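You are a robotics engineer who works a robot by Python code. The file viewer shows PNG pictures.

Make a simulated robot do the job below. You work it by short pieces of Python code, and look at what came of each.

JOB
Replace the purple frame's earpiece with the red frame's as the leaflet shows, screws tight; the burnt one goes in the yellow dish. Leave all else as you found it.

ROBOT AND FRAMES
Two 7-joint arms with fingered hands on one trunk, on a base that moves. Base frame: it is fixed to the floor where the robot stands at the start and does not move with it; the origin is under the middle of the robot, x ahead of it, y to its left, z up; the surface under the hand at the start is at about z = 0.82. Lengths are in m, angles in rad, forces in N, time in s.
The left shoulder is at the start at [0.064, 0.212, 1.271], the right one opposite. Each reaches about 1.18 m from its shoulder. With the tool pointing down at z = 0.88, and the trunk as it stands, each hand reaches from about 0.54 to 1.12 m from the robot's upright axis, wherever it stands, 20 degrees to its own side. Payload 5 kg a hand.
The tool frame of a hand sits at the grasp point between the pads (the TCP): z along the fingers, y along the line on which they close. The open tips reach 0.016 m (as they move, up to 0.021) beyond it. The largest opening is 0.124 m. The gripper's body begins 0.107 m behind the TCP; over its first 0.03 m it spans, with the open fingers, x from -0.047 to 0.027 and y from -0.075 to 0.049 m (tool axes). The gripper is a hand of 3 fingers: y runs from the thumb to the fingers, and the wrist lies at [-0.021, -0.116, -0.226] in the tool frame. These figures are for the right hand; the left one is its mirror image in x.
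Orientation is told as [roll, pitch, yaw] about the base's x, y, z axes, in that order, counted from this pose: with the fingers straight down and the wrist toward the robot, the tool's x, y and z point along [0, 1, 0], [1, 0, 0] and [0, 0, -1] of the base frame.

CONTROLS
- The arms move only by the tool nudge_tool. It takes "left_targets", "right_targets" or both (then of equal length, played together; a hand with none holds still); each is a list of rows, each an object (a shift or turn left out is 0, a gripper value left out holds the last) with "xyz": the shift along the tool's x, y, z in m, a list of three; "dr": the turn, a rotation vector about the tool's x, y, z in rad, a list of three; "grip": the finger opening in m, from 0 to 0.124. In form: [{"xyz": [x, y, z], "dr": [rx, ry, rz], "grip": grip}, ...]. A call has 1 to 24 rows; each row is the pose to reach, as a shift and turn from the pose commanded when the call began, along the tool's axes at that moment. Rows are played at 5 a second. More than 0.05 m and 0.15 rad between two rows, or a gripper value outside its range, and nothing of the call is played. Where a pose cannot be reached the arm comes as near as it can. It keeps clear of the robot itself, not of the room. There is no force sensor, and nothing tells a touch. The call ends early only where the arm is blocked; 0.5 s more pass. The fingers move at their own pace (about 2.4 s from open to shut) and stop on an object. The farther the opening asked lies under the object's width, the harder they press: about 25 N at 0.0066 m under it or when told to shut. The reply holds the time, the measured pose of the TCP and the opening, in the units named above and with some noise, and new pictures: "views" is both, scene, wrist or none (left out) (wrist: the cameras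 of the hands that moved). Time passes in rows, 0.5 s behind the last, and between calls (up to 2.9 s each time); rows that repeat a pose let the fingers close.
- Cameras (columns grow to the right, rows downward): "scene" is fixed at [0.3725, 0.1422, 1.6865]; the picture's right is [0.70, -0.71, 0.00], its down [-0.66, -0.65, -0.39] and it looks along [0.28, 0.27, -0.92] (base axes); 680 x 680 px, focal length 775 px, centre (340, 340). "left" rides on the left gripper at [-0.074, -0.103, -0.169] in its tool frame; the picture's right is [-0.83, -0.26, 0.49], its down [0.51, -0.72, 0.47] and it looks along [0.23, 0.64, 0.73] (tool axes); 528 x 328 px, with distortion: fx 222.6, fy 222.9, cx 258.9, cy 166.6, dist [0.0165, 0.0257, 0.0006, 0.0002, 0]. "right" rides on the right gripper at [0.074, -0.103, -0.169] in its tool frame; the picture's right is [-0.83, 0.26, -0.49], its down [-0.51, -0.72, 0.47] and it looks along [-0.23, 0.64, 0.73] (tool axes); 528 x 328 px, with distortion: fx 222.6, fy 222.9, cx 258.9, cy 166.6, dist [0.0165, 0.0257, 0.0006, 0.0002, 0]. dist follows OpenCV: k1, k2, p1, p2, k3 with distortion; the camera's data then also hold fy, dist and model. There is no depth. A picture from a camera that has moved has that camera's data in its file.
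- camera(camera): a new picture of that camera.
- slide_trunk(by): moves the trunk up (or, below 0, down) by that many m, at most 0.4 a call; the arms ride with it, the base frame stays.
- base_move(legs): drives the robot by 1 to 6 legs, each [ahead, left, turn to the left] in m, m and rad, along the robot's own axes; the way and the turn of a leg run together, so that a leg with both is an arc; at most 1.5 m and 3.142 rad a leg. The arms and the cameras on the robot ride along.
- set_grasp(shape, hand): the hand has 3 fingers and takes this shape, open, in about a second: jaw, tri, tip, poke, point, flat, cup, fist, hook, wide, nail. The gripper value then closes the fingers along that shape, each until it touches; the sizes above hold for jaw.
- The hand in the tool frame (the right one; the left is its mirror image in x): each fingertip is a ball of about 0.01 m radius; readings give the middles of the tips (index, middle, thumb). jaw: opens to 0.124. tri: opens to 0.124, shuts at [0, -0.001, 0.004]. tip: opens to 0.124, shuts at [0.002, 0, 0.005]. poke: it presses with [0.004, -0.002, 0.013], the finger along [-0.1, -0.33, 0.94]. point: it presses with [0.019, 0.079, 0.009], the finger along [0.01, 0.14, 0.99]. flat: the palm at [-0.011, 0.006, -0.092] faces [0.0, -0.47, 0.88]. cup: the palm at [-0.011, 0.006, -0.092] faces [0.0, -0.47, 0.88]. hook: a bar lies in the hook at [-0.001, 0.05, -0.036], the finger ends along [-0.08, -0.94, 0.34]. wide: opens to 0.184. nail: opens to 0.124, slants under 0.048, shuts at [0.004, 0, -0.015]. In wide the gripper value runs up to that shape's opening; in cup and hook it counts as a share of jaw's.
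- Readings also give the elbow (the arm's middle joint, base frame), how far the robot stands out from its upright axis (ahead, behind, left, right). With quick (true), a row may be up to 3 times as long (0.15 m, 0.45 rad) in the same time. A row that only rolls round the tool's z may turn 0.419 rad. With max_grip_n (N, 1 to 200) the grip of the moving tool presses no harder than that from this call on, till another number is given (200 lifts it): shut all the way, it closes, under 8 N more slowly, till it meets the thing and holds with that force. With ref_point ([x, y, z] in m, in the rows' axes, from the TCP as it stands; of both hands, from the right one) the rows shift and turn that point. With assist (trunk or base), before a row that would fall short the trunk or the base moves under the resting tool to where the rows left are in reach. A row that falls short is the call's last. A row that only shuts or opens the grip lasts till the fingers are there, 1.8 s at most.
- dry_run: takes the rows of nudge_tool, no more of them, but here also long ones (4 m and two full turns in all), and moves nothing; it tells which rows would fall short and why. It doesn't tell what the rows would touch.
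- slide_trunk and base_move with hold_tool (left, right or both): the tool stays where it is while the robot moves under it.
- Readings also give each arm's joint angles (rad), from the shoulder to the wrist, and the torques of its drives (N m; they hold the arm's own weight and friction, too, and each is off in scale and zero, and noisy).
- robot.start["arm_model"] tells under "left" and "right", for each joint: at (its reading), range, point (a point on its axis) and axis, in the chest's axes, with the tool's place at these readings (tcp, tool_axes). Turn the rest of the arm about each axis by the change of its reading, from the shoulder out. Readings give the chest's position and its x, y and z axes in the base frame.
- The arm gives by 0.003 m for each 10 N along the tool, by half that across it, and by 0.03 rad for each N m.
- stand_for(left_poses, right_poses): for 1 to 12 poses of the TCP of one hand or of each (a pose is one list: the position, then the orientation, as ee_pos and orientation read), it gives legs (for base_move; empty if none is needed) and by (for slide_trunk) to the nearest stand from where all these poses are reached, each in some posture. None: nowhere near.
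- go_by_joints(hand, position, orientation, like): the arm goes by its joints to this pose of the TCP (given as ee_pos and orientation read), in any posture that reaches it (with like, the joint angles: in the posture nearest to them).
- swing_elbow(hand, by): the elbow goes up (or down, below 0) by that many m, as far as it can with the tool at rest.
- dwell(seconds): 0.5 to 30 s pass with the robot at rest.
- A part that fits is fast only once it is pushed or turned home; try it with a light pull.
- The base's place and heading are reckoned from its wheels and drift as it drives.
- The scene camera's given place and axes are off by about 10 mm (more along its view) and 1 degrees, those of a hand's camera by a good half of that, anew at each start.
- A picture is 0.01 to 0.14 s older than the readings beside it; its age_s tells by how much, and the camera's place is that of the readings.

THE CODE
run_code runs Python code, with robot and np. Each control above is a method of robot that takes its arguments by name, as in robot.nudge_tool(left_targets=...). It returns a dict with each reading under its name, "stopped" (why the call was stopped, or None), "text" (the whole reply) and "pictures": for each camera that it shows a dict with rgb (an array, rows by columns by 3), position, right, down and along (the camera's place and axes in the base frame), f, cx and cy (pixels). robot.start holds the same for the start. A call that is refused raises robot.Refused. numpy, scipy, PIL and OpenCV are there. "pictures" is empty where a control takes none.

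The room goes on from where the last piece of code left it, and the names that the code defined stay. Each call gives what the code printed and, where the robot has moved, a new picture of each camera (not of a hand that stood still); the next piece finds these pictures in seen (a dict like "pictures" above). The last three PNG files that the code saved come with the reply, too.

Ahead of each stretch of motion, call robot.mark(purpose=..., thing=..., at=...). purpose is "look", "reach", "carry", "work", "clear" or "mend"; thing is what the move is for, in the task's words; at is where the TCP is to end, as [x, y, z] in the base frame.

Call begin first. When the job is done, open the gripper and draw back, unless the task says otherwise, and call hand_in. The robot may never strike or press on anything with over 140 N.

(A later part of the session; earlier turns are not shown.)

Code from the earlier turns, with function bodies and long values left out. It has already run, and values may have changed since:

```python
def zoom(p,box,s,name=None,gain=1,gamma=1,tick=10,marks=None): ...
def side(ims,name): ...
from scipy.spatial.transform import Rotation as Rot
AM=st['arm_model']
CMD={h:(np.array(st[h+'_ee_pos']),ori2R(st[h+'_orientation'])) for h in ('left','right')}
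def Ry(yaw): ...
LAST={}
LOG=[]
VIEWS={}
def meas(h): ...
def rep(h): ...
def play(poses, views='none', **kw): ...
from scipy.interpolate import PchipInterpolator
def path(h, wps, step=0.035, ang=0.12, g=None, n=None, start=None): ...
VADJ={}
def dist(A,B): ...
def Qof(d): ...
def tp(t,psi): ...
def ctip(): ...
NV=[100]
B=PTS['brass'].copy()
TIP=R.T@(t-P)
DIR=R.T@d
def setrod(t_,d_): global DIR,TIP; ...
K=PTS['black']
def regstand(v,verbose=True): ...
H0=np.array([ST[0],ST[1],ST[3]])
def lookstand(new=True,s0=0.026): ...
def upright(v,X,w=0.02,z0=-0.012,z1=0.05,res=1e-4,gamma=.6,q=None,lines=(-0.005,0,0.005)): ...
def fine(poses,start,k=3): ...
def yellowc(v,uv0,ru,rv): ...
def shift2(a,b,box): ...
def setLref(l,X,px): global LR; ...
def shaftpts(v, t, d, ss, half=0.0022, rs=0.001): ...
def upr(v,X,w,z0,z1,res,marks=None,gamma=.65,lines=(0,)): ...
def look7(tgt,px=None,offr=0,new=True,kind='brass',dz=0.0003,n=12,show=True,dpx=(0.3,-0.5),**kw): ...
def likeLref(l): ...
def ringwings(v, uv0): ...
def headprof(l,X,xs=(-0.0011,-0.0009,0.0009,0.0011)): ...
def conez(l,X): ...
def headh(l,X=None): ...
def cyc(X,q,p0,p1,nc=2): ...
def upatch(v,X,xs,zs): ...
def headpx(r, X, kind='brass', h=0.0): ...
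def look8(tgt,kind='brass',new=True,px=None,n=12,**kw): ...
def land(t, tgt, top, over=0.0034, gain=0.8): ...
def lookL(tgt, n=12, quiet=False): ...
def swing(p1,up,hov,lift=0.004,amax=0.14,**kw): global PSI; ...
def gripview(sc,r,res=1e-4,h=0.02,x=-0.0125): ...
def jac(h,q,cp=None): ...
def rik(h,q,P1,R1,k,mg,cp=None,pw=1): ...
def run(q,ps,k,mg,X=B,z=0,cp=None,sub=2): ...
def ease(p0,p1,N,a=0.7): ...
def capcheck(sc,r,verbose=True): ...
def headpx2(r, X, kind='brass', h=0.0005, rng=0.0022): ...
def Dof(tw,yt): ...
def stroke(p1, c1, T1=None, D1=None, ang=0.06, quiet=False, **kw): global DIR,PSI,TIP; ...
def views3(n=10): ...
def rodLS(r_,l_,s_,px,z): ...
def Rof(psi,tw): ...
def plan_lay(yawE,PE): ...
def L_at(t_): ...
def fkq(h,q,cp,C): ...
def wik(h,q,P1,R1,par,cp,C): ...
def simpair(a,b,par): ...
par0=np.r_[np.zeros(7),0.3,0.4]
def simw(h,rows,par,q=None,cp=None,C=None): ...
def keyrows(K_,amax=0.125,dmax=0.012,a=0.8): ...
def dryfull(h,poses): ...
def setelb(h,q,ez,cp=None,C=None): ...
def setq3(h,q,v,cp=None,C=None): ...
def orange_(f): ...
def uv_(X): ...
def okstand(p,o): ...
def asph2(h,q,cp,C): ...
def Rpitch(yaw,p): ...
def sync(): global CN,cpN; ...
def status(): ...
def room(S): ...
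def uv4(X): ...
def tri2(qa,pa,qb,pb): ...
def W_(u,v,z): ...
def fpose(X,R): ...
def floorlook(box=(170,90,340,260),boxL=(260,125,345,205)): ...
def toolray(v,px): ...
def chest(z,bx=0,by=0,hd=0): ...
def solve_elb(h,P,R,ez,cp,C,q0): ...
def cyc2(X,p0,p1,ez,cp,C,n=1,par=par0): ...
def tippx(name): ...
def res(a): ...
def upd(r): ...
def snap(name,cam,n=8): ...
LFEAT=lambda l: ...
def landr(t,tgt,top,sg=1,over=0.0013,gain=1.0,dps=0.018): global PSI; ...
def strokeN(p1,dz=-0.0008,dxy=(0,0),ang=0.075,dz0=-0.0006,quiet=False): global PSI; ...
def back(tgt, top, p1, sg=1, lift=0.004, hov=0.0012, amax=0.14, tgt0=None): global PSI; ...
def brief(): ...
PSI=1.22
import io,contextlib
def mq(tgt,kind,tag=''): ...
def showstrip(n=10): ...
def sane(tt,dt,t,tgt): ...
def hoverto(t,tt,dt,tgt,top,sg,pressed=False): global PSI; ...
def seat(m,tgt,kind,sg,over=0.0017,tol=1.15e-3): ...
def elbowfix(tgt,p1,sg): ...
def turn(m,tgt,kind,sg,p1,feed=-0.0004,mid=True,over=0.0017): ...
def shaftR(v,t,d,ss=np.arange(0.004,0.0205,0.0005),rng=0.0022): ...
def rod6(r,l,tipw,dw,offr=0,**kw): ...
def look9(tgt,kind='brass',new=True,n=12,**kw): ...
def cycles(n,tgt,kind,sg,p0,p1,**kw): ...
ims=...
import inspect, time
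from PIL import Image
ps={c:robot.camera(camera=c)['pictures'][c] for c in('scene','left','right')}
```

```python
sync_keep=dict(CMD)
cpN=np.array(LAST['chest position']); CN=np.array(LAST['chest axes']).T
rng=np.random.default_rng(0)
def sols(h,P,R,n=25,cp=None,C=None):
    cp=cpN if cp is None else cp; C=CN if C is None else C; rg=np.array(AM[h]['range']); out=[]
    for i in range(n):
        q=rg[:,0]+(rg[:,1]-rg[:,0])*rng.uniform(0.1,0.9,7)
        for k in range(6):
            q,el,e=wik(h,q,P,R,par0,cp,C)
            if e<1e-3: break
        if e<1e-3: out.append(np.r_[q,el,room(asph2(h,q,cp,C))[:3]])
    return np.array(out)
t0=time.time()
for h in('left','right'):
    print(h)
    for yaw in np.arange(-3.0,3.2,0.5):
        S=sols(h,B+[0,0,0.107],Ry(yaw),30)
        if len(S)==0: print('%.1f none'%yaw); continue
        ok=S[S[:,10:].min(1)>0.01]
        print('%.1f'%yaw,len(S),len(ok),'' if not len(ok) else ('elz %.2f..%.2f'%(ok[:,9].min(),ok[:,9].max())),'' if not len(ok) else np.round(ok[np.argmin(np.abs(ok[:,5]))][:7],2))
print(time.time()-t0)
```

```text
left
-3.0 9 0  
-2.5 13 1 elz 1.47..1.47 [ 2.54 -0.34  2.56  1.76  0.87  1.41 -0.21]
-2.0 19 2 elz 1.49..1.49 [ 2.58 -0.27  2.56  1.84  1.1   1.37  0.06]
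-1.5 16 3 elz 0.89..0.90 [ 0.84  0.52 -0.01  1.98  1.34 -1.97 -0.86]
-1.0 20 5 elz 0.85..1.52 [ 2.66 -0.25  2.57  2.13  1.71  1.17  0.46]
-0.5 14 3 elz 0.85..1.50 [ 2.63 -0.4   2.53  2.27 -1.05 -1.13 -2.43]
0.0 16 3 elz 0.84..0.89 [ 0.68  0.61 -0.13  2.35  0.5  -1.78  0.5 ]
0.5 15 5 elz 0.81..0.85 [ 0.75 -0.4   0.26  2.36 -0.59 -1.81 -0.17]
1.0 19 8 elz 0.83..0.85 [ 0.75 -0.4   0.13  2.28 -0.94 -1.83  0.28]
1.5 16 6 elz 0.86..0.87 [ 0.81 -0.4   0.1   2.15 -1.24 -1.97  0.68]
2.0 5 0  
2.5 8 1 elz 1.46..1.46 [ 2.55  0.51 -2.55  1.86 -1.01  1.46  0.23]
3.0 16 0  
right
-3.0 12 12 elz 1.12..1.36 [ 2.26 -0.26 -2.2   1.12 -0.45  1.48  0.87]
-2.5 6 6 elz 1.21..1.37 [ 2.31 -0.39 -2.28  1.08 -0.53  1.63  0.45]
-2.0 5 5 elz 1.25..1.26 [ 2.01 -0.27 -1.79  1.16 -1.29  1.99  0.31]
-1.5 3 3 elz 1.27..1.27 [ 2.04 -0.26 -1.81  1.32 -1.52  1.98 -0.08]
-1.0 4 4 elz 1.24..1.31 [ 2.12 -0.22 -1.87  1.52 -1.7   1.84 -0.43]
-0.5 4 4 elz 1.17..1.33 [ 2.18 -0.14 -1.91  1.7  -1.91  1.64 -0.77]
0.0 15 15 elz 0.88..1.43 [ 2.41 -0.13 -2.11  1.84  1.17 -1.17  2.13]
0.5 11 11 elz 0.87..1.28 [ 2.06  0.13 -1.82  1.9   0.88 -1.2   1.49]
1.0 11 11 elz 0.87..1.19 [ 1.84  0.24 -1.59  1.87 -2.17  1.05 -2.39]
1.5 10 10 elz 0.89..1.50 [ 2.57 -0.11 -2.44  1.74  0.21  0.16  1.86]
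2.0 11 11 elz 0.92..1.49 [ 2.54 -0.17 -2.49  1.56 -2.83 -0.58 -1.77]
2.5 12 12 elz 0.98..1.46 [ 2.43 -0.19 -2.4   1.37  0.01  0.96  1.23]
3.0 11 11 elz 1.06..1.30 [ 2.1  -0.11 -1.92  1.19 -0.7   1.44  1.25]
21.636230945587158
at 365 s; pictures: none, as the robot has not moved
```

```python
qR=np.array(LAST['right_joint angles']); qL=np.array(LAST['left_joint angles'])
def Rdn(psi,tw): return Ry(psi) if tw>=89.99 else Rof(psi,tw)
def keyr(K_,amax=0.125,dmax=0.012,a=0.8):
    X=np.array([np.r_[p,y,np.radians(w)] for p,y,w in K_]); dd=np.hypot(np.diff(X[:,3]),np.diff(X[:,4]))/amax; dd=np.maximum(dd,np.linalg.norm(np.diff(X[:,:3],axis=0),axis=1)/dmax); s=np.r_[0,np.cumsum(dd)]; f=PchipInterpolator(s,X)
    N=int(s[-1]*1.1)+1; u=np.arange(1,N+1)/N; e=a*u+(1-a)*(3*u*u-2*u**3)
    return [(x[:3],Rdn(x[3],np.degrees(x[4])),None) for x in f(e*s[-1])]
PT=B+[0,0,0.107]
rows=keyr([(CMD['right'][0],1.17,14.5),(np.array([0.57,0.27,0.96]),2.6,20)])
o=simw('right',rows,par0); print(np.round(o[-1],2)); q1=o[-1][:7]
rows=keyr([(np.array([0.57,0.27,0.96]),2.6,20),(PT+[0,0,0.02],2.6,90)])
o=simw('right',rows,par0,q1); print(np.round(o[::2],2)); q2=o[-1][:7]
for ez in (None,1.15,1.25,1.35):
    q=q2 if ez is None else setelb('right',q2,ez)
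    print('ez',ez)
    for end in (-0.6,6.6):
        ps=np.arange(2.6,end,0.1*np.sign(end-2.6))[1:]; o=simw('right',[(PT,Ry(p)) for p in ps],par0,q)
        st=np.abs(np.diff(np.vstack([q,o[:,:7]]),axis=0)).max(1)
        for i in range(3,len(ps),4): print('  %.1f'%ps[i],np.round(o[i,:8],2),'err %.3f step %.2f'%(o[i,8],st[i-3:i+1].max()),room(asph2('right',o[i,:7],cpN,CN))[:3])
```

```text
[ 1.86  0.48 -1.84  1.81 -0.22  0.31  0.13  1.19  0.  ]
[[ 1.96  0.45 -1.92  1.81 -0.19  0.3   0.23  1.23  0.  ]
 [ 2.16  0.33 -2.09  1.79 -0.13  0.34  0.43  1.32  0.  ]
 [ 2.33  0.18 -2.21  1.72 -0.05  0.46  0.64  1.39  0.  ]
 [ 2.43  0.03 -2.3   1.61 -0.    0.64  0.84  1.44  0.  ]
 [ 2.46 -0.1  -2.36  1.47  0.01  0.85  1.02  1.45  0.  ]
 [ 2.44 -0.2  -2.38  1.34 -0.02  1.05  1.18  1.44  0.  ]]
ez None
  2.2 [ 2.44 -0.11 -2.37  1.48 -0.01  0.72  1.46  1.44] err 0.000 step 0.09 [0.203 0.321 0.126]
  1.8 [ 2.5  -0.08 -2.39  1.64  0.05  0.4   1.73  1.47] err 0.000 step 0.08 [0.2   0.321 0.126]
  1.4 [ 2.59 -0.12 -2.44  1.77  0.17  0.08  1.99  1.5 ] err 0.000 step 0.08 [0.193 0.321 0.126]
  1.0 [ 2.69 -0.22 -2.49  1.87  0.41 -0.18  2.2   1.54] err 0.000 step 0.07 [0.194 0.321 0.126]
  0.6 [ 2.78 -0.35 -2.49  1.9   0.79 -0.36  2.31  1.55] err 0.000 step 0.11 [0.202 0.321 0.126]
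  0.2 [ 2.75 -0.36 -2.4   1.88  1.23 -0.63  2.24  1.54] err 0.000 step 0.12 [0.208 0.321 0.126]
  -0.2 [ 2.61 -0.31 -2.26  1.8   1.44 -1.02  2.31  1.5 ] err 0.000 step 0.10 [0.161 0.321 0.126]
  3.0 [ 2.32 -0.24 -2.29  1.19 -0.26  1.31  1.    1.38] err 0.000 step 0.07 [0.166 0.321 0.126]
  3.4 [ 2.26 -0.29 -2.21  1.1  -0.47  1.53  0.78  1.36] err 0.000 step 0.06 [0.123 0.321 0.126]
  3.8 [ 2.24 -0.34 -2.16  1.08 -0.68  1.68  0.51  1.35] err 0.000 step 0.07 [0.091 0.321 0.126]
  4.2 [ 2.26 -0.37 -2.14  1.14 -0.88  1.74  0.23  1.35] err 0.000 step 0.07 [0.074 0.321 0.126]
  4.6 [ 2.29 -0.37 -2.12  1.25 -1.08  1.72 -0.03  1.37] err 0.000 step 0.07 [0.076 0.321 0.126]
  5.0 [ 2.32 -0.34 -2.09  1.4  -1.3   1.66 -0.27  1.38] err 0.000 step 0.06 [0.096 0.321 0.126]
  5.4 [ 2.34 -0.29 -2.07  1.56 -1.53  1.57 -0.5   1.4 ] err 0.000 step 0.06 [0.113 0.321 0.126]
  5.8 [ 2.35 -0.21 -2.05  1.71 -1.76  1.45 -0.73  1.4 ] err 0.000 step 0.06 [0.135 0.321 0.126]
  6.2 [ 2.35 -0.12 -2.06  1.83 -1.97  1.28 -0.99  1.41] err 0.000 step 0.07 [0.174 0.321 0.126]
ez 1.15
  2.2 [ 1.72  0.13 -1.39  1.48 -1.37  1.28  2.21  1.13] err 0.000 step 0.10 [0.203 0.221 0.126]
  1.8 [ 1.73  0.21 -1.43  1.64 -1.57  1.08  2.69  1.14] err 0.000 step 0.13 [0.2   0.205 0.126]
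  1.4 [ 1.5   0.19 -1.2   1.77 -2.04  1.25  3.    1.06] err 0.134 step 0.19 [0.196 0.13  0.124]
  1.0 [ 0.93 -0.24 -0.64  1.87 -2.85  1.76  3.    0.87] err 0.008 step 0.25 [0.194 0.197 0.087]
  0.6 [ 0.84 -0.29 -0.68  1.95 -2.86  1.76  3.    0.86] err 0.456 step 0.03 [0.174 0.207 0.122]
  0.2 [ 0.73 -0.34 -0.74  2.05 -2.86  1.74  3.    0.85] err 0.917 step 0.03 [0.164 0.209 0.164]
  -0.2 [ 0.54 -0.39 -0.81  2.22 -2.86  1.69  3.    0.84] err 1.346 step 0.06 [0.166 0.211 0.239]
  3.0 [ 1.76 -0.07 -1.42  1.19 -1.22  1.73  1.46  1.16] err 0.000 step 0.11 [0.166 0.302 0.126]
  3.4 [ 1.83 -0.16 -1.53  1.1  -1.19  1.89  1.1   1.19] err 0.000 step 0.09 [0.123 0.321 0.126]
  3.8 [ 1.92 -0.23 -1.67  1.08 -1.2   1.97  0.73  1.22] err 0.000 step 0.09 [0.091 0.321 0.126]
  4.2 [ 2.02 -0.27 -1.8   1.14 -1.24  1.97  0.37  1.26] err 0.000 step 0.09 [0.074 0.321 0.126]
  4.6 [ 2.12 -0.3  -1.91  1.25 -1.31  1.9   0.04  1.3 ] err 0.000 step 0.09 [0.076 0.321 0.126]
  5.0 [ 2.21 -0.29 -1.98  1.4  -1.44  1.78 -0.24  1.34] err 0.000 step 0.08 [0.096 0.321 0.126]
  5.4 [ 2.27 -0.25 -2.    1.56 -1.61  1.66 -0.5   1.37] err 0.000 step 0.07 [0.113 0.321 0.126]
  5.8 [ 2.29 -0.18 -2.    1.71 -1.82  1.52 -0.75  1.38] err 0.000 step 0.06 [0.135 0.321 0.126]
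  6.2 [ 2.3  -0.09 -2.01  1.83 -2.01  1.34 -1.01  1.39] err 0.000 step 0.07 [0.174 0.321 0.126]
ez 1.25
  2.2 [ 2.    0.13 -1.76  1.48 -0.99  0.99  2.08  1.26] err 0.000 step 0.10 [0.203 0.321 0.126]
  1.8 [ 2.12  0.17 -1.89  1.64 -1.14  0.68  2.58  1.31] err 0.000 step 0.14 [0.2   0.321 0.126]
  1.4 [ 2.52 -0.04 -2.35  1.77 -0.92  0.13  3.    1.48] err 0.010 step 0.26 [0.193 0.321 0.126]
  1.0 [ 2.77 -0.32 -2.57  1.87 -0.28 -0.17  2.99  1.55] err 0.000 step 0.18 [0.194 0.321 0.126]
  0.6 [ 2.87 -0.4  -2.57  1.91  0.48 -0.26  2.75  1.58] err 0.062 step 0.22 [0.207 0.321 0.152]
  0.2 [ 2.79 -0.4  -2.43  1.88  1.24 -0.58  2.27  1.55] err 0.001 step 0.24 [0.208 0.321 0.126]
  -0.2 [ 2.63 -0.33 -2.28  1.8   1.46 -0.99  2.32  1.5 ] err 0.000 step 0.11 [0.161 0.321 0.126]
  3.0 [ 1.96 -0.07 -1.71  1.19 -0.93  1.55  1.36  1.24] err 0.000 step 0.10 [0.166 0.321 0.126]
  3.4 [ 1.97 -0.17 -1.74  1.1  -0.98  1.76  1.03  1.24] err 0.000 step 0.08 [0.123 0.321 0.126]
  3.8 [ 2.02 -0.25 -1.81  1.08 -1.05  1.87  0.68  1.26] err 0.000 step 0.09 [0.091 0.321 0.126]
  4.2 [ 2.09 -0.29 -1.9   1.14 -1.14  1.9   0.34  1.29] err 0.000 step 0.09 [0.074 0.321 0.126]
  4.6 [ 2.17 -0.31 -1.97  1.25 -1.25  1.85  0.03  1.32] err 0.000 step 0.08 [0.076 0.321 0.126]
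  5.0 [ 2.24 -0.3  -2.01  1.4  -1.4   1.75 -0.25  1.35] err 0.000 step 0.07 [0.096 0.321 0.126]
  5.4 [ 2.29 -0.26 -2.02  1.56 -1.59  1.63 -0.5   1.38] err 0.000 step 0.06 [0.113 0.321 0.126]
  5.8 [ 2.3  -0.19 -2.02  1.71 -1.8   1.5  -0.74  1.39] err 0.000 step 0.06 [0.135 0.321 0.126]
  6.2 [ 2.31 -0.1  -2.02  1.83 -2.    1.33 -1.01  1.39] err 0.000 step 0.07 [0.174 0.321 0.126]
ez 1.35
  2.2 [ 2.26  0.03 -2.11  1.48 -0.51  0.79  1.8   1.37] err 0.000 step 0.09 [0.203 0.321 0.126]
  1.8 [ 2.39  0.03 -2.24  1.64 -0.47  0.43  2.14  1.42] err 0.000 step 0.09 [0.2   0.321 0.126]
  1.4 [ 2.57 -0.09 -2.41  1.77 -0.35  0.09  2.48  1.49] err 0.000 step 0.09 [0.193 0.321 0.126]
  1.0 [ 2.74 -0.29 -2.54  1.87 -0.05 -0.16  2.73  1.55] err 0.000 step 0.10 [0.194 0.321 0.126]
  0.6 [ 2.86 -0.4  -2.56  1.91  0.53 -0.27  2.68  1.57] err 0.043 step 0.19 [0.209 0.321 0.146]
  0.2 [ 2.78 -0.4  -2.43  1.88  1.24 -0.58  2.27  1.55] err 0.000 step 0.23 [0.208 0.321 0.126]
  -0.2 [ 2.63 -0.33 -2.28  1.8   1.45 -0.99  2.32  1.5 ] err 0.000 step 0.11 [0.161 0.321 0.126]
  3.0 [ 2.15 -0.13 -2.01  1.19 -0.61  1.4   1.2   1.32] err 0.000 step 0.08 [0.166 0.321 0.126]
  3.4 [ 2.13 -0.22 -1.99  1.1  -0.72  1.62  0.91  1.31] err 0.000 step 0.07 [0.123 0.321 0.126]
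  3.8 [ 2.14 -0.29 -2.    1.08 -0.86  1.77  0.6   1.31] err 0.000 step 0.08 [0.091 0.321 0.126]
  4.2 [ 2.18 -0.33 -2.02  1.14 -1.    1.81  0.29  1.32] err 0.000 step 0.08 [0.074 0.321 0.126]
  4.6 [ 2.23 -0.34 -2.04  1.25 -1.17  1.78 -0.    1.35] err 0.000 step 0.08 [0.076 0.321 0.126]
  5.0 [ 2.28 -0.32 -2.05  1.4  -1.35  1.7  -0.26  1.37] err 0.000 step 0.07 [0.096 0.321 0.126]
  5.4 [ 2.31 -0.27 -2.04  1.56 -1.56  1.6  -0.5   1.39] err 0.000 step 0.06 [0.113 0.321 0.126]
  5.8 [ 2.32 -0.2  -2.03  1.71 -1.78  1.48 -0.74  1.39] err 0.000 step 0.06 [0.135 0.321 0.126]
  6.2 [ 2.33 -0.11 -2.04  1.83 -1.98  1.31 -1.    1.4 ] err 0.000 step 0.07 [0.174 0.321 0.126]
at 365 s; pictures: none, as the robot has not moved
```

```python
def RL(th,p): return Ry(th-np.pi/2)@Qof(np.array([-np.cos(np.radians(p)),0,np.sin(np.radians(p))]))
print(np.round(CMD['left'][1],2)); print(np.round(RL(0,15),2))
for th in (-0.4,-0.2,0,0.2,0.4,0.6):
  for p in (15,):
    R=RL(th,p); P=B+[0,0,0.071]
    print('th',th,'p',p,'turn',np.round(Rot.from_matrix(CMD['left'][1].T@R).as_rotvec(),2))
    rows=path('left',[(P,R)]); o=simw('left',rows,par0); print('   B',np.round(o[-1],2),'maxstep %.2f'%np.abs(np.diff(o[:,:7],axis=0)).max(),np.min([room(asph2('left',x[:7],cpN,CN)) for x in o],0))
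    q=o[-1][:7]
    for nm,X in(('K',K+[0,0,0.071]),('H',np.r_[H0[:2],0.826+0.07])):
        o2=simw('left',path('left',[(X,R)],start=(P,R)),par0,q); print('   '+nm,np.round(o2[-1],2),room(asph2('left',o2[-1][:7],cpN,CN)))
```

```text
[[ 0.24  0.4   0.88]
 [ 0.95  0.11 -0.31]
 [-0.22  0.91 -0.36]]
[[ 0.26  0.    0.97]
 [ 0.   -1.    0.  ]
 [ 0.97  0.   -0.26]]
th -0.4 p 15 turn [-0.14  0.02  1.82]
   B [ 0.25  1.29 -0.29  2.1  -0.46  0.45  0.01  1.12  0.  ] maxstep 0.05 [-0.135  0.586  0.027  0.069  0.797]
   K [ 0.51  1.23 -0.49  2.02 -0.57  0.46  0.15  1.09  0.  ] [-0.131  0.586  0.068  0.108  0.865]
   H [ 0.77  1.08 -0.56  1.65 -0.64  0.73  0.2   1.05  0.  ] [-0.111  0.586  0.024  0.05   0.849]
th -0.2 p 15 turn [-0.    0.19  1.76]
   B [ 0.15  1.28 -0.25  2.21 -0.38  0.17 -0.06  1.12  0.  ] maxstep 0.05 [-0.132  0.586  0.029  0.07   0.796]
   K [ 0.5   1.27 -0.55  2.13 -0.43  0.15  0.03  1.11  0.  ] [-0.136  0.586  0.072  0.133  0.865]
   H [ 0.78  1.17 -0.68  1.78 -0.51  0.4   0.14  1.08  0.  ] [-0.125  0.586  0.024  0.052  0.849]
th 0 p 15 turn [0.13 0.35 1.68]
   B [ 0.13  1.22 -0.25  2.29 -0.31 -0.11 -0.15  1.09  0.  ] maxstep 0.05 [-0.12   0.586  0.03   0.071  0.795]
   K [ 0.44  1.22 -0.52  2.22 -0.25 -0.13 -0.17  1.08  0.  ] [-0.126  0.586  0.072  0.143  0.865]
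   H [ 0.8   1.2  -0.77  1.89 -0.22  0.09 -0.1   1.09  0.  ] [-0.131  0.586  0.025  0.06   0.849]
th 0.2 p 15 turn [0.27 0.52 1.6 ]
   B [ 0.14  1.1  -0.28  2.36 -0.28 -0.37 -0.25  1.04  0.  ] maxstep 0.06 [-0.093  0.586  0.031  0.072  0.794]
   K [ 0.37  1.08 -0.44  2.29 -0.19 -0.39 -0.3   1.03  0.  ] [-0.096  0.586  0.072  0.151  0.865]
   H [ 0.66  1.11 -0.61  1.98 -0.06 -0.19 -0.31  1.05  0.  ] [-0.112  0.586  0.029  0.071  0.849]
th 0.4 p 15 turn [0.39 0.67 1.5 ]
   B [ 0.17  0.93 -0.31  2.41 -0.31 -0.62 -0.35  0.97  0.  ] maxstep 0.07 [-0.046  0.586  0.031  0.072  0.793]
   K [ 0.34  0.9  -0.4   2.33 -0.24 -0.64 -0.4   0.95  0.  ] [-0.045  0.586  0.072  0.157  0.865]
   H [ 0.56  0.95 -0.46  2.04 -0.08 -0.45 -0.4   0.98  0.  ] [-0.071  0.586  0.03   0.094  0.849]
th 0.6 p 15 turn [0.52 0.83 1.39]
   B [ 0.21  0.73 -0.33  2.42 -0.4  -0.84 -0.44  0.9   0.  ] maxstep 0.08 [0.019 0.56  0.032 0.073 0.791]
   K [ 0.35  0.7  -0.39  2.34 -0.35 -0.85 -0.47  0.89  0.  ] [0.024 0.56  0.072 0.164 0.803]
   H [ 0.53  0.76 -0.38  2.07 -0.19 -0.67 -0.46  0.92  0.  ] [-0.013  0.586  0.027  0.104  0.83 ]
at 365 s; pictures: none, as the robot has not moved
```

```python
for th in (-0.2,0,0.2,0.4,0.6):
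    R=RL(th,15); 
    for nm,P in (('B',B+[0,0,0.071]),('H',np.r_[H0[:2],0.896])):
        out=[]
        for ez in (0.84,0.87,0.90,0.93):
            q=solve_elb('left',P,R,ez,cpN,CN,qL); p_,r_,pts,_=fkq('left',q,cpN,CN)
            print('th',th,nm,'ez',ez,np.round(q,2),'el',np.round(pts[3],2),'err %.4f'%np.linalg.norm(p_-P),room(asph2('left',q,cpN,CN))[[0,2,3]])
```

```text
th -0.2 B ez 0.84 [ 0.17  0.43  0.28  2.21 -1.62  1.02  0.83] el [-0.07  0.45  0.84] err 0.0000 [0.07  0.072 0.142]
th -0.2 B ez 0.87 [ 0.14  0.55  0.22  2.21 -1.56  0.88  0.83] el [-0.07  0.5   0.87] err 0.0000 [0.07  0.072 0.142]
th -0.2 B ez 0.9 [ 0.11  0.66  0.17  2.21 -1.51  0.76  0.83] el [-0.08  0.54  0.9 ] err 0.0000 [0.037 0.072 0.142]
th -0.2 B ez 0.93 [ 0.09  0.76  0.12  2.21 -1.45  0.65  0.81] el [-0.07  0.57  0.93] err 0.0000 [0.003 0.072 0.142]
th -0.2 H ez 0.84 [ 0.54  0.43  0.22  1.78 -1.6   1.13  0.71] el [0.09 0.45 0.84] err 0.0000 [-0.022  0.024  0.052]
th -0.2 H ez 0.87 [ 0.51  0.58  0.1   1.78 -1.48  0.97  0.71] el [0.08 0.51 0.87] err 0.0000 [-0.022  0.024  0.052]
th -0.2 H ez 0.9 [ 0.5   0.69  0.    1.78 -1.37  0.85  0.68] el [0.07 0.55 0.9 ] err 0.0000 [-0.022  0.024  0.052]
th -0.2 H ez 0.93 [ 0.51  0.79 -0.09  1.78 -1.27  0.75  0.65] el [0.07 0.58 0.93] err 0.0000 [-0.028  0.024  0.052]
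th 0 B ez 0.84 [ 0.11  0.4   0.23  2.29 -1.87  0.83  1.02] el [-0.09  0.44  0.84] err 0.0000 [0.114 0.072 0.146]
th 0 B ez 0.87 [ 0.08  0.54  0.17  2.29 -1.86  0.69  1.08] el [-0.1   0.49  0.87] err 0.0000 [0.09  0.072 0.146]
th 0 B ez 0.9 [ 0.06  0.65  0.12  2.29 -1.87  0.57  1.14] el [-0.09  0.53  0.9 ] err 0.0000 [0.046 0.072 0.146]
th 0 B ez 0.93 [ 0.05  0.75  0.07  2.29 -1.88  0.47  1.21] el [-0.09  0.57  0.93] err 0.0000 [0.01  0.072 0.146]
th 0 H ez 0.84 [ 0.46  0.46  0.15  1.89 -1.76  0.87  0.9 ] el [0.06 0.46 0.84] err 0.0000 [0.023 0.025 0.06 ]
th 0 H ez 0.87 [ 0.45  0.59  0.05  1.89 -1.69  0.73  0.93] el [0.05 0.51 0.87] err 0.0000 [0.023 0.025 0.06 ]
th 0 H ez 0.9 [ 0.44  0.7  -0.03  1.89 -1.62  0.61  0.95] el [0.05 0.55 0.9 ] err 0.0000 [0.005 0.025 0.06 ]
th 0 H ez 0.93 [ 0.45  0.8  -0.12  1.89 -1.56  0.51  0.95] el [0.05 0.58 0.93] err 0.0000 [-0.027  0.025  0.06 ]
th 0.2 B ez 0.84 [ 0.08  0.39  0.15  2.36  0.89 -0.68 -1.81] el [-0.11  0.43  0.84] err 0.0000 [0.154 0.072 0.152]
th 0.2 B ez 0.87 [ 0.06  0.53  0.08  2.36  0.79 -0.57 -1.64] el [-0.11  0.49  0.87] err 0.0000 [0.095 0.072 0.152]
th 0.2 B ez 0.9 [ 0.05  0.65  0.02  2.36  0.67 -0.48 -1.44] el [-0.1   0.53  0.9 ] err 0.0000 [0.048 0.072 0.152]
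th 0.2 B ez 0.93 [ 0.05  0.76 -0.03  2.36  0.51 -0.42 -1.22] el [-0.08  0.57  0.93] err 0.0000 [0.009 0.072 0.152]
th 0.2 H ez 0.84 [ 0.42  0.47  0.08  1.98  1.06 -0.68 -1.93] el [0.04 0.46 0.84] err 0.0000 [0.07  0.029 0.071]
th 0.2 H ez 0.87 [ 0.42  0.6  -0.01  1.98  1.05 -0.56 -1.81] el [0.04 0.51 0.87] err 0.0000 [0.044 0.029 0.071]
th 0.2 H ez 0.9 [ 0.42  0.71 -0.1   1.98  1.01 -0.46 -1.69] el [0.04 0.55 0.9 ] err 0.0000 [0.005 0.029 0.071]
th 0.2 H ez 0.93 [ 0.44  0.81 -0.18  1.98  0.93 -0.37 -1.54] el [0.05 0.58 0.93] err 0.0000 [-0.027  0.029  0.071]
th 0.4 B ez 0.84 [ 0.08  0.4   0.02  2.41  0.35 -0.63 -1.35] el [-0.11  0.43  0.84] err 0.0000 [0.153 0.072 0.159]
th 0.4 B ez 0.87 [ 0.08  0.55 -0.06  2.41  0.17 -0.59 -1.07] el [-0.1   0.49  0.87] err 0.0000 [0.089 0.072 0.159]
th 0.4 B ez 0.9 [ 0.1   0.68 -0.13  2.41  0.01 -0.58 -0.82] el [-0.08  0.54  0.9 ] err 0.0000 [0.039 0.072 0.159]
th 0.4 B ez 0.93 [ 0.12  0.79 -0.2   2.41 -0.14 -0.59 -0.6 ] el [-0.06  0.58  0.93] err 0.0000 [-0.002  0.072  0.159]
th 0.4 H ez 0.84 [ 0.41  0.48 -0.02  2.04  0.57 -0.59 -1.46] el [0.04 0.46 0.84] err 0.0000 [0.094 0.03  0.094]
th 0.4 H ez 0.87 [ 0.42  0.61 -0.11  2.04  0.45 -0.52 -1.23] el [0.04 0.51 0.87] err 0.0000 [0.044 0.03  0.094]
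th 0.4 H ez 0.9 [ 0.44  0.72 -0.2   2.04  0.31 -0.48 -1.  ] el [0.05 0.55 0.9 ] err 0.0000 [0.005 0.03  0.094]
th 0.4 H ez 0.93 [ 0.48  0.81 -0.29  2.04  0.17 -0.45 -0.77] el [0.06 0.58 0.93] err 0.0000 [-0.027  0.03   0.094]
th 0.6 B ez 0.84 [ 0.13  0.44 -0.15  2.42 -0.19 -0.74 -0.86] el [-0.09  0.44  0.84] err 0.0000 [0.137 0.072 0.166]
th 0.6 B ez 0.87 [ 0.16  0.6  -0.24  2.42 -0.31 -0.78 -0.63] el [-0.06  0.5   0.87] err 0.0000 [0.072 0.072 0.166]
th 0.6 B ez 0.9 [ 0.21  0.72 -0.33  2.42 -0.4  -0.83 -0.45] el [-0.04  0.55  0.9 ] err 0.0000 [0.022 0.072 0.166]
th 0.6 B ez 0.93 [ 0.27  0.83 -0.43  2.42 -0.46 -0.88 -0.3 ] el [-0.01  0.58  0.93] err 0.0000 [-0.017  0.072  0.166]
th 0.6 H ez 0.84 [ 0.44  0.49 -0.13  2.07  0.05 -0.65 -0.96] el [0.05 0.46 0.84] err 0.0000 [0.093 0.027 0.104]
th 0.6 H ez 0.87 [ 0.47  0.61 -0.23  2.07 -0.06 -0.65 -0.74] el [0.06 0.51 0.87] err 0.0000 [0.044 0.027 0.104]
th 0.6 H ez 0.9 [ 0.51  0.72 -0.33  2.07 -0.15 -0.67 -0.55] el [0.07 0.55 0.9 ] err 0.0000 [0.004 0.027 0.104]
th 0.6 H ez 0.93 [ 0.56  0.81 -0.43  2.07 -0.22 -0.68 -0.38] el [0.08 0.58 0.93] err 0.0000 [-0.027  0.027  0.104]
at 365 s; pictures: none, as the robot has not moved
```

```python
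with contextlib.redirect_stdout(io.StringIO()): t,d,tt,dt=look9(B,'brass',show=False,new=False)
print(np.round((t-B)*1e3,1),np.round(tt*1e3,1),np.round(dt,3),TIP,DIR,PSI,np.round(CMD['right'][0]-meas('right')[0],4))
def tipkeys(K_,amax=0.11,dmax=0.016,a=0.6):
    # keys: (tip position, psi, f) with f blending the old rod model into the new one
    X=np.array([np.r_[p,y,f] for p,y,f in K_]); dd=np.maximum(np.abs(np.diff(X[:,3]))/amax,np.linalg.norm(np.diff(X[:,:3],axis=0),axis=1)/dmax); s=np.r_[0,np.cumsum(dd)]; f=PchipInterpolator(s,X)
    N=int(s[-1]*1.15)+1; u=np.arange(1,N+1)/N; e=a*u+(1-a)*(3*u*u-2*u**3); return f(e*s[-1])
T0_,D0_=tt.copy(),DIR.copy(); c0=CMD['right'][0]+CMD['right'][1]@tt
ks=tipkeys([(c0,PSI,0),(c0+[0.012,0,0.024],PSI+0.1,0.5),(np.array([0.63,0.305,0.888]),1.8,1),(H0+[0,0,0.008],2.25,1)])
rowsR=[]
for x in ks:
    dd=D0_+(dt-D0_)*x[4]; dd/=np.linalg.norm(dd); R=Ry(x[3])@Qof(dd); rowsR.append((x[:3]-R@tt,R,None))
PLs=np.array([0.555,0.395,0.905])
rl=path('left',[(PLs,CMD['left'][1])],n=8); rowsL=rl+[rl[-1]]*(len(rowsR)-len(rl))
oR=simw('right',rowsR,par0); oL=simw('left',rowsL,par0)
print(len(rowsR))
for a,b in zip(oR,oL):
    SR,SL=asph2('right',a[:7],cpN,CN),asph2('left',b[:7],cpN,CN); print(np.round(a,2),room(SR)[:3],room(SL)[:3],'hands %.3f'%dist(SR,SL))
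Pd=rowsR[-1][0]-[0,0,0.054]; o=simw('right',[(Pd,rowsR[-1][1])]*3,par0,oR[-1][:7]); SR=asph2('right',o[-1,:7],cpN,CN); print('down',room(SR),dist(SR,SL))
print(dryfull('right',rowsR)['text'][:400])
```

```text
[ 9.4 -2.6  3.2] [93.  -3.7 26.5] [ 0.938 -0.029  0.345] [ 0.0958 -0.005   0.0185] [ 0.9662 -0.0558  0.2517] 1.17 [-0.0018  0.0025 -0.0005]
14
[ 1.49  0.07 -1.7   1.97 -0.36 -1.59  0.16  1.02  0.  ] [0.186 0.158 0.112] [0.049 0.586 0.03 ] hands 0.029
[ 1.51  0.09 -1.68  1.99 -0.31 -1.55  0.15  1.03  0.  ] [0.187 0.155 0.121] [0.05  0.586 0.031] hands 0.029
[ 1.53  0.12 -1.67  2.   -0.27 -1.47  0.14  1.04  0.  ] [0.187 0.15  0.13 ] [0.05  0.586 0.031] hands 0.031
[ 1.56  0.17 -1.66  2.01 -0.22 -1.36  0.13  1.06  0.  ] [0.187 0.146 0.135] [0.051 0.586 0.032] hands 0.030
[ 1.6   0.22 -1.65  2.01 -0.16 -1.21  0.11  1.07  0.  ] [0.187 0.145 0.135] [0.051 0.586 0.034] hands 0.028
[ 1.64  0.27 -1.65  1.99 -0.1  -1.03  0.1   1.09  0.  ] [0.186 0.15  0.128] [0.052 0.586 0.035] hands 0.033
[ 1.68  0.3  -1.66  1.95 -0.05 -0.84  0.08  1.11  0.  ] [0.185 0.16  0.125] [0.052 0.586 0.035] hands 0.042
[ 1.72  0.33 -1.67  1.91 -0.02 -0.67  0.05  1.13  0.  ] [0.184 0.171 0.126] [0.053 0.586 0.036] hands 0.052
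[ 1.75  0.34 -1.69  1.85  0.02 -0.52  0.04  1.14  0.  ] [0.181 0.184 0.126] [0.053 0.586 0.036] hands 0.055
[ 1.79  0.33 -1.72  1.79  0.05 -0.37  0.02  1.16  0.  ] [0.176 0.198 0.125] [0.053 0.586 0.036] hands 0.058
[ 1.82  0.32 -1.74  1.73  0.07 -0.24  0.01  1.17  0.  ] [0.168 0.213 0.124] [0.053 0.586 0.036] hands 0.060
[ 1.84  0.29 -1.77  1.66  0.08 -0.13  0.01  1.18  0.  ] [0.159 0.226 0.123] [0.053 0.586 0.036] hands 0.062
[ 1.86  0.27 -1.79  1.6   0.09 -0.03  0.01  1.19  0.  ] [0.15  0.237 0.121] [0.053 0.586 0.036] hands 0.064
[ 1.87  0.25 -1.81  1.54  0.09  0.05  0.01  1.19  0.  ] [0.143 0.246 0.118] [0.053 0.586 0.036] hands 0.066
down [0.143 0.204 0.064 0.131 0.889] 0.05433405147746703
every row is in reach
right fingertips at the last pose, as now bent (base frame): [[0.682, 0.357, 0.976], [0.655, 0.318, 1.013], [0.696, 0.34, 0.979]]
at 365 s; pictures: scene
```

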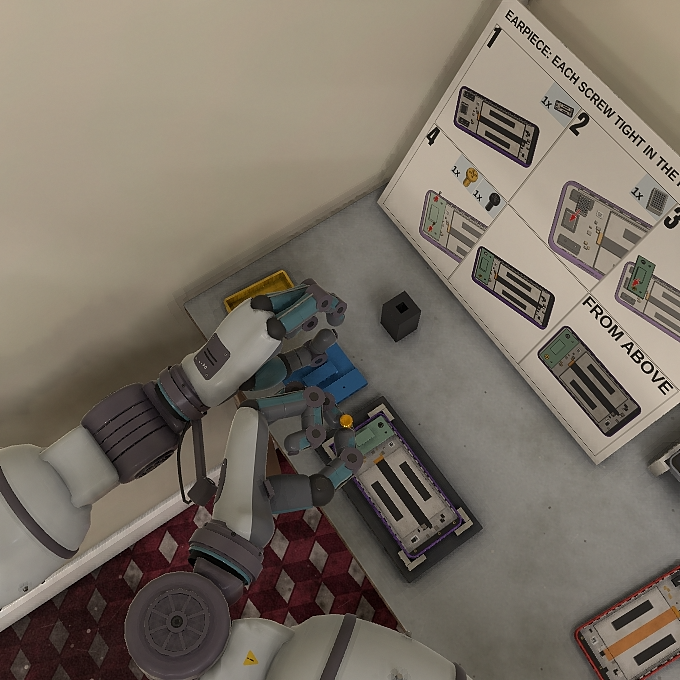

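```python
robot.mark(purpose='mend',thing='screwdriver',at=[float(x) for x in rowsR[-1][0]])
r=play({'right':rowsR,'left':rowsL},max_grip_n=6)
setrod(tt,dt); PSI=2.25
rep('right'); rep('left')
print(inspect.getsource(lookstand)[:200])
t,d,tt,dt=lookstand()
```

```text
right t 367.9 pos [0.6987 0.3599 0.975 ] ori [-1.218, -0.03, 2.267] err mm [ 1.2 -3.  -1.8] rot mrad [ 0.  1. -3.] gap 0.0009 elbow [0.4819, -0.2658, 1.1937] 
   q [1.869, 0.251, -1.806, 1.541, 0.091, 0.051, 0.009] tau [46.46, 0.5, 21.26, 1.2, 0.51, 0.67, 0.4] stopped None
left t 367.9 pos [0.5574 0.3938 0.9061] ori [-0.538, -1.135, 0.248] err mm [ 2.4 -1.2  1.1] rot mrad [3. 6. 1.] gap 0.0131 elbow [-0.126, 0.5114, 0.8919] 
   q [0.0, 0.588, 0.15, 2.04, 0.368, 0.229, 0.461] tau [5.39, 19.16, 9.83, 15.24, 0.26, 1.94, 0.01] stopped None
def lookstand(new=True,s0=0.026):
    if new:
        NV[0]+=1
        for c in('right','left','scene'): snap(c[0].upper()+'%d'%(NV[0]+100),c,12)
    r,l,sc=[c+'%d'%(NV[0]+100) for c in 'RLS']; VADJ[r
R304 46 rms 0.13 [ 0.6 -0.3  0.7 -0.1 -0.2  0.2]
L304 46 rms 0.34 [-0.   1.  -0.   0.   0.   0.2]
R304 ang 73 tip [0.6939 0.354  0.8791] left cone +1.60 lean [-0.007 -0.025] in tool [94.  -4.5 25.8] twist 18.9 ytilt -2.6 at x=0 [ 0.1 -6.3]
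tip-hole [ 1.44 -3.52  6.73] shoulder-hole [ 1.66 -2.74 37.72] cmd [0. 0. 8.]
at 368 s; pictures: scene, right, left, a.png
```

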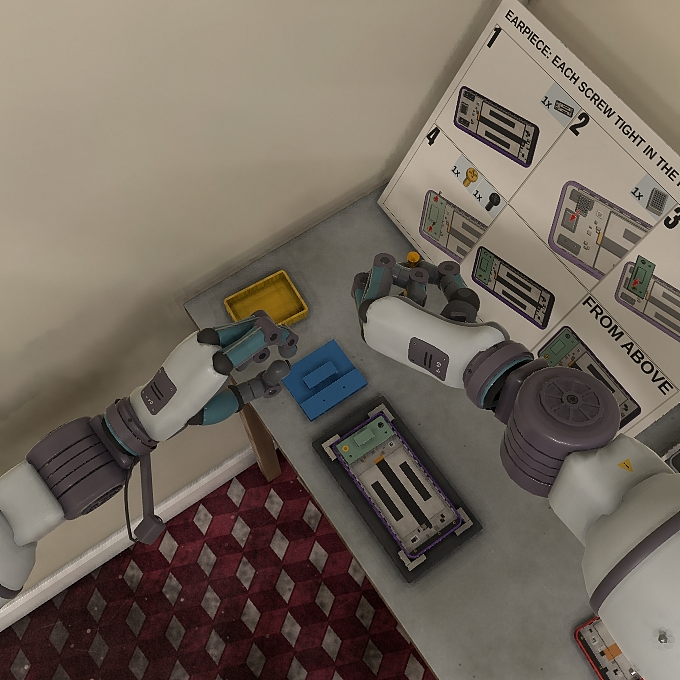

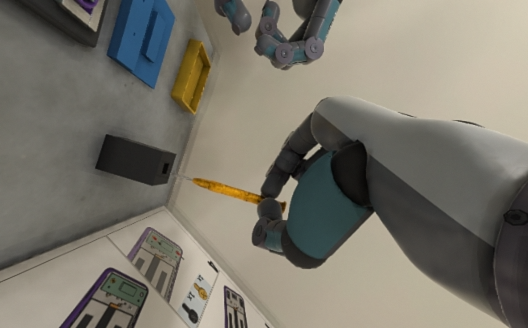

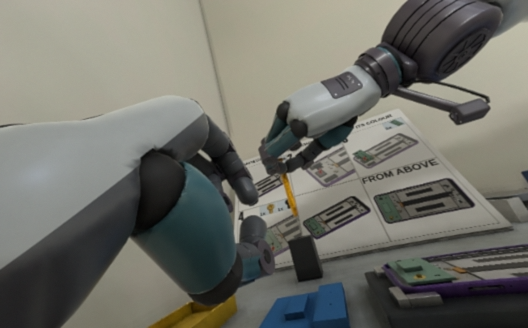

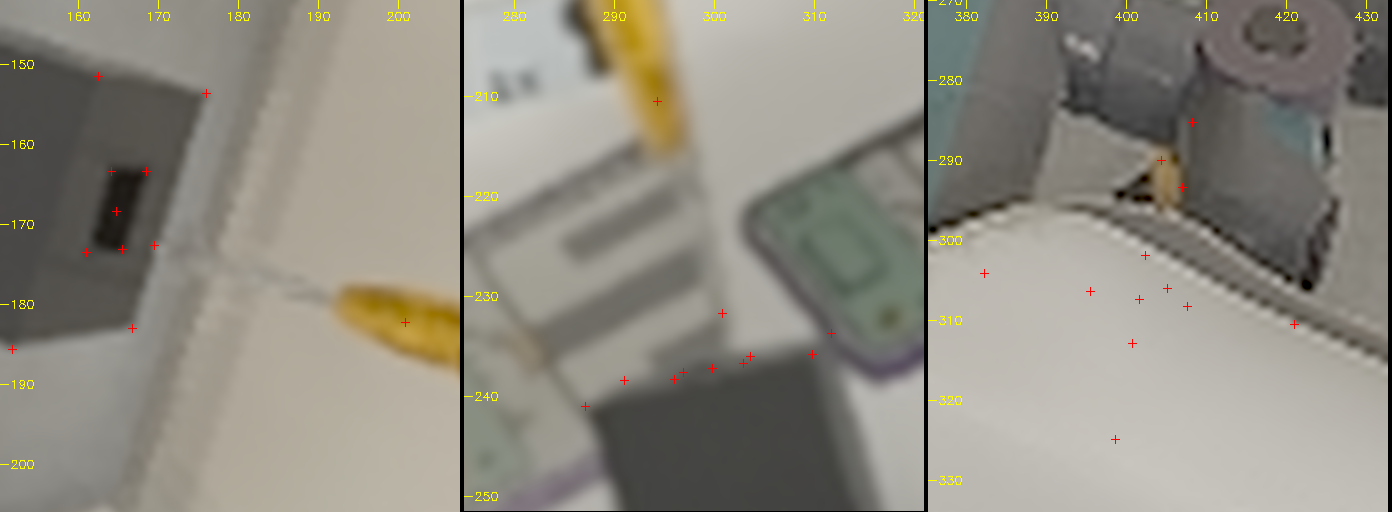

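```python
c=ctip(); e=np.array([-0.0014,0.0030,0])
pts=[c+e*0.8+[0,0,-0.001],c+e+[0,0,-0.004],c+e+[0,0,-0.011],c+e+[0,0,-0.020],c+e+[0,0,-0.027],c+e+[0,0,-0.030]]
robot.mark(purpose='mend',thing='screwdriver',at=[float(x) for x in tp(pts[-1],PSI)[0]])
r=play({'right':[tp(p,PSI) for p in pts]}); rep('right')
t,d,tt,dt=lookstand(s0=0.03)
k=NV[0]+100
side([upright(v,H0,w=0.0175,z0=-0.008,z1=0.05) for v in ('R%d'%k,'L%d'%k)],'b.png')
```

```text
right t 369.5 pos [0.6978 0.3642 0.9457] ori [-1.222, -0.028, 2.265] err mm [ 1.7 -1.7 -1.1] rot mrad [ 1. -4. -6.] gap 0.0009 elbow [0.4781, -0.2587, 1.1679] 
   q [1.813, 0.241, -1.792, 1.51, 0.066, 0.058, -0.017] tau [44.36, 0.15, 19.99, 2.07, 0.38, 0.9, 0.32] stopped None
R305 44 rms 0.22 [-0.4 -0.7  0.9 -0.2  0.1  0.2]
L305 44 rms 0.34 [-0.   0.8  0.5 -0.  -0.1  0.2]
R305 ang 72 tip [0.6925 0.3573 0.8508] left cone +1.40 lean [-0.007 -0.024] in tool [93.9 -4.  26.4] twist 18.8 ytilt -2.5 at x=0 [ 0.3 -5.7]
tip-hole [ -0.01  -0.27 -21.56] shoulder-hole [0.21 0.48 9.43] cmd [ -1.4   3.  -22. ]
at 370 s; pictures: scene, right, a.png, b.png
```

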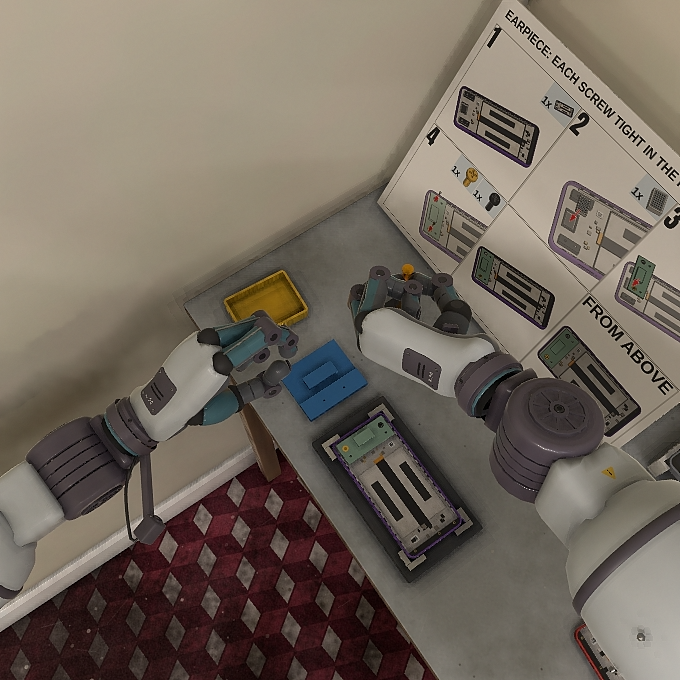

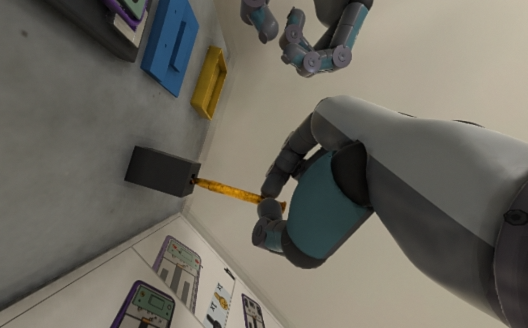

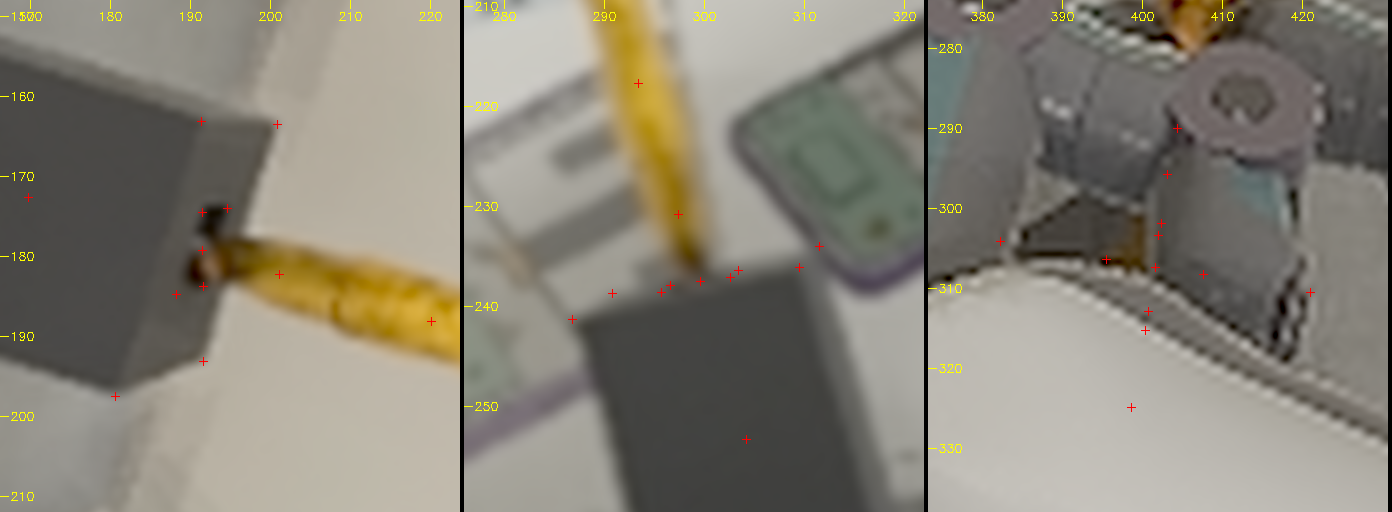

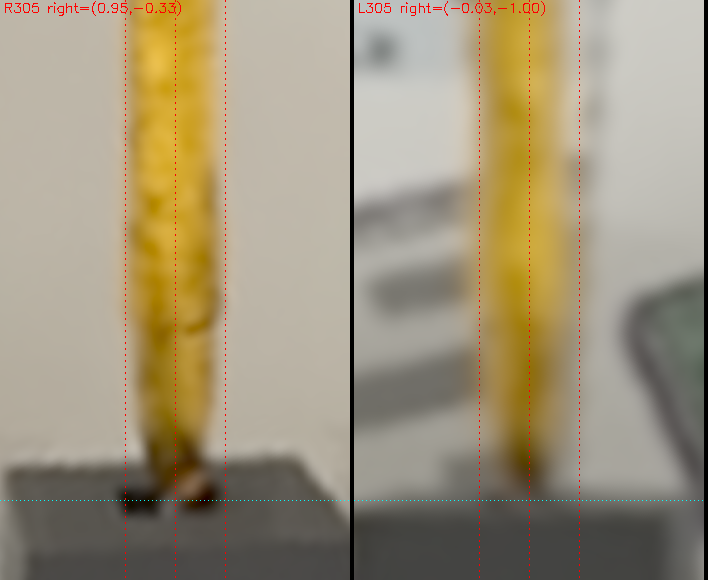

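```python
c=ctip(); e=np.array([-0.0002,-0.0005,0])
pts=[c+e+[0,0,-z] for z in (0.003,0.0065,0.010)]
r=play({'right':[tp(p,PSI) for p in pts]}); rep('right')
t,d,tt,dt=lookstand(s0=0.038)
k=NV[0]+100
side([upright(v,H0,w=0.0175,z0=-0.008,z1=0.05) for v in ('R%d'%k,'L%d'%k)],'b.png')
```

```text
right t 370.4 pos [0.6961 0.3634 0.9368] ori [-1.218, -0.031, 2.264] err mm [ 0.2 -2.  -0. ] rot mrad [ 1.  1. -6.] gap 0.0009 elbow [0.4708, -0.2603, 1.158] 
   q [1.792, 0.241, -1.787, 1.501, 0.058, 0.061, -0.028] tau [45.28, -0.89, 20.84, 2.06, 0.23, 0.68, 0.47] stopped None
R306 46 rms 0.17 [ 0.2 -0.8  1.1 -0.2 -0.   0.1]
L306 46 rms 0.58 [-0.1  1.   0.5  0.1  0.   0.2]
R306 ang 72 tip [0.6916 0.3568 0.8485] left cone +0.90 lean [-0.011 -0.03 ] in tool [86.4 -3.7 23.6] twist 18.6 ytilt -2.6 at x=0 [ 0.5 -5.5]
tip-hole [ -0.93  -0.78 -23.85] shoulder-hole [-0.6   0.13  7.14] cmd [ -1.6   2.5 -32. ]
at 370 s; pictures: scene, right, a.png, b.png
```

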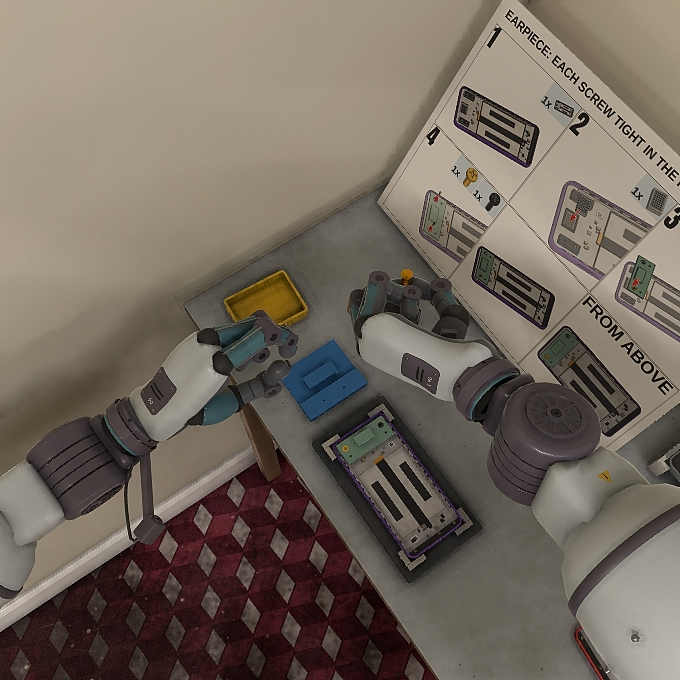

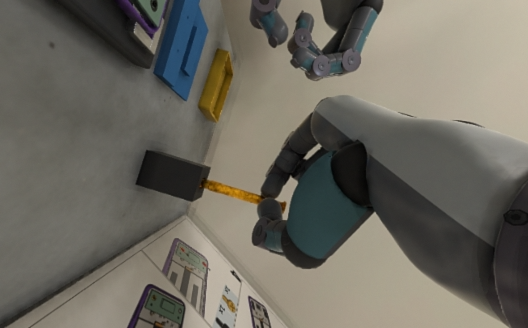

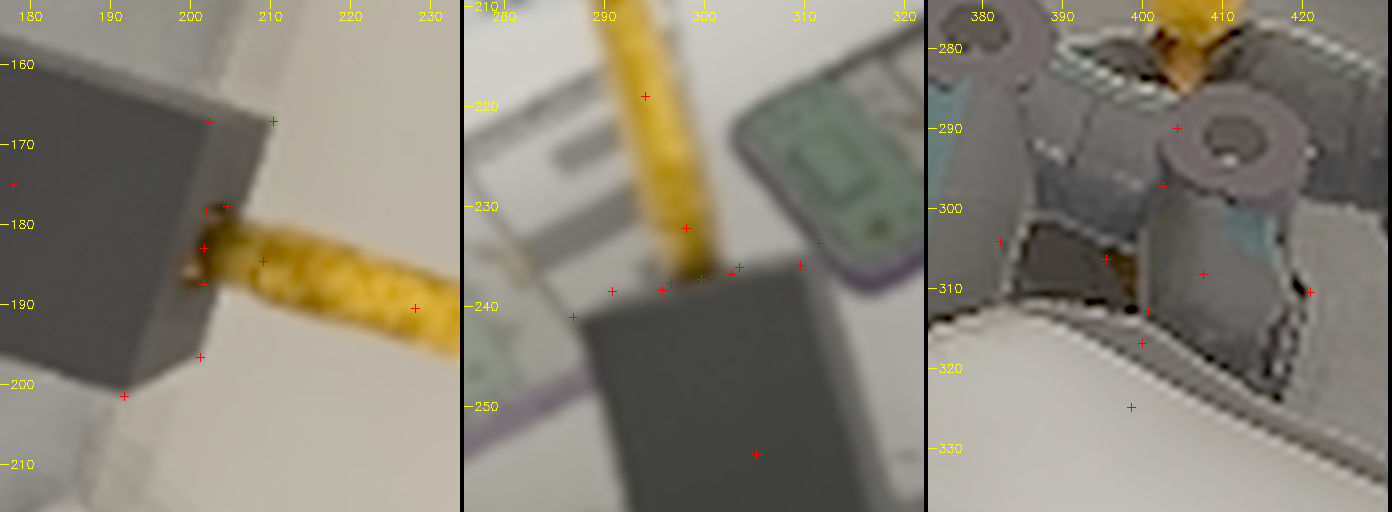

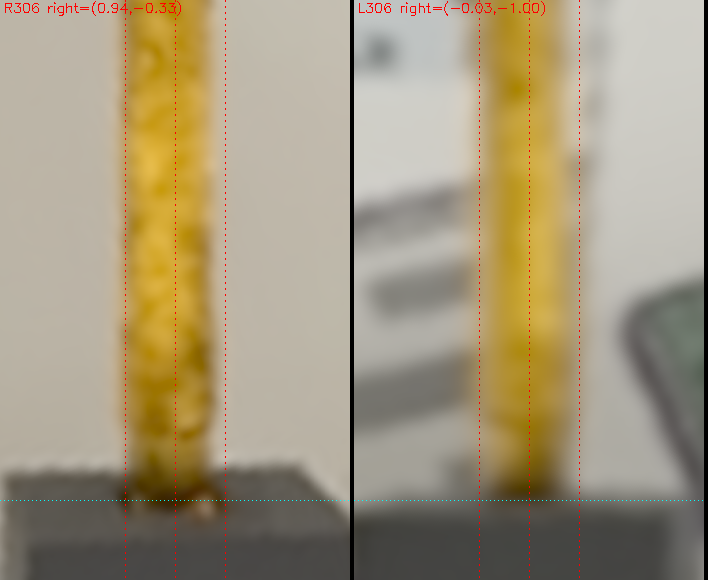

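```python
c=ctip(); e=np.array([0.0004,0.0,0])
pts=[c+e+[0,0,-z] for z in (0.005,0.010,0.0135)]
r=play({'right':[tp(p,PSI) for p in pts]}); rep('right')
k0=NV[0]+100; NV[0]+=1; k=NV[0]+100; snap('R%d'%k,'right',8); snap('L%d'%k,'left',8); VADJ['R%d'%k]=np.zeros(6); VADJ['L%d'%k]=VADJ['L%d'%k0].copy(); regstand('R%d'%k)
side([upright(v,H0,w=0.0175,z0=-0.008,z1=0.075) for v in ('R%d'%k0,'R%d'%k,'L%d'%k0,'L%d'%k)],'b.png')
```

```text
right t 371.4 pos [0.6981 0.3645 0.9234] ori [-1.22, -0.03, 2.266] err mm [ 1.8 -0.9  0.1] rot mrad [ 1. -1. -4.] gap 0.0007 elbow [0.4724, -0.2575, 1.1486] 
   q [1.77, 0.236, -1.78, 1.484, 0.049, 0.072, -0.04] tau [42.08, -1.1, 18.32, 1.16, 0.41, 0.61, 0.38] stopped None
R307 46 rms 0.22 [-0.3 -0.9  0.7 -0.2  0.1  0.2]
at 371 s; pictures: scene, right, b.png
```

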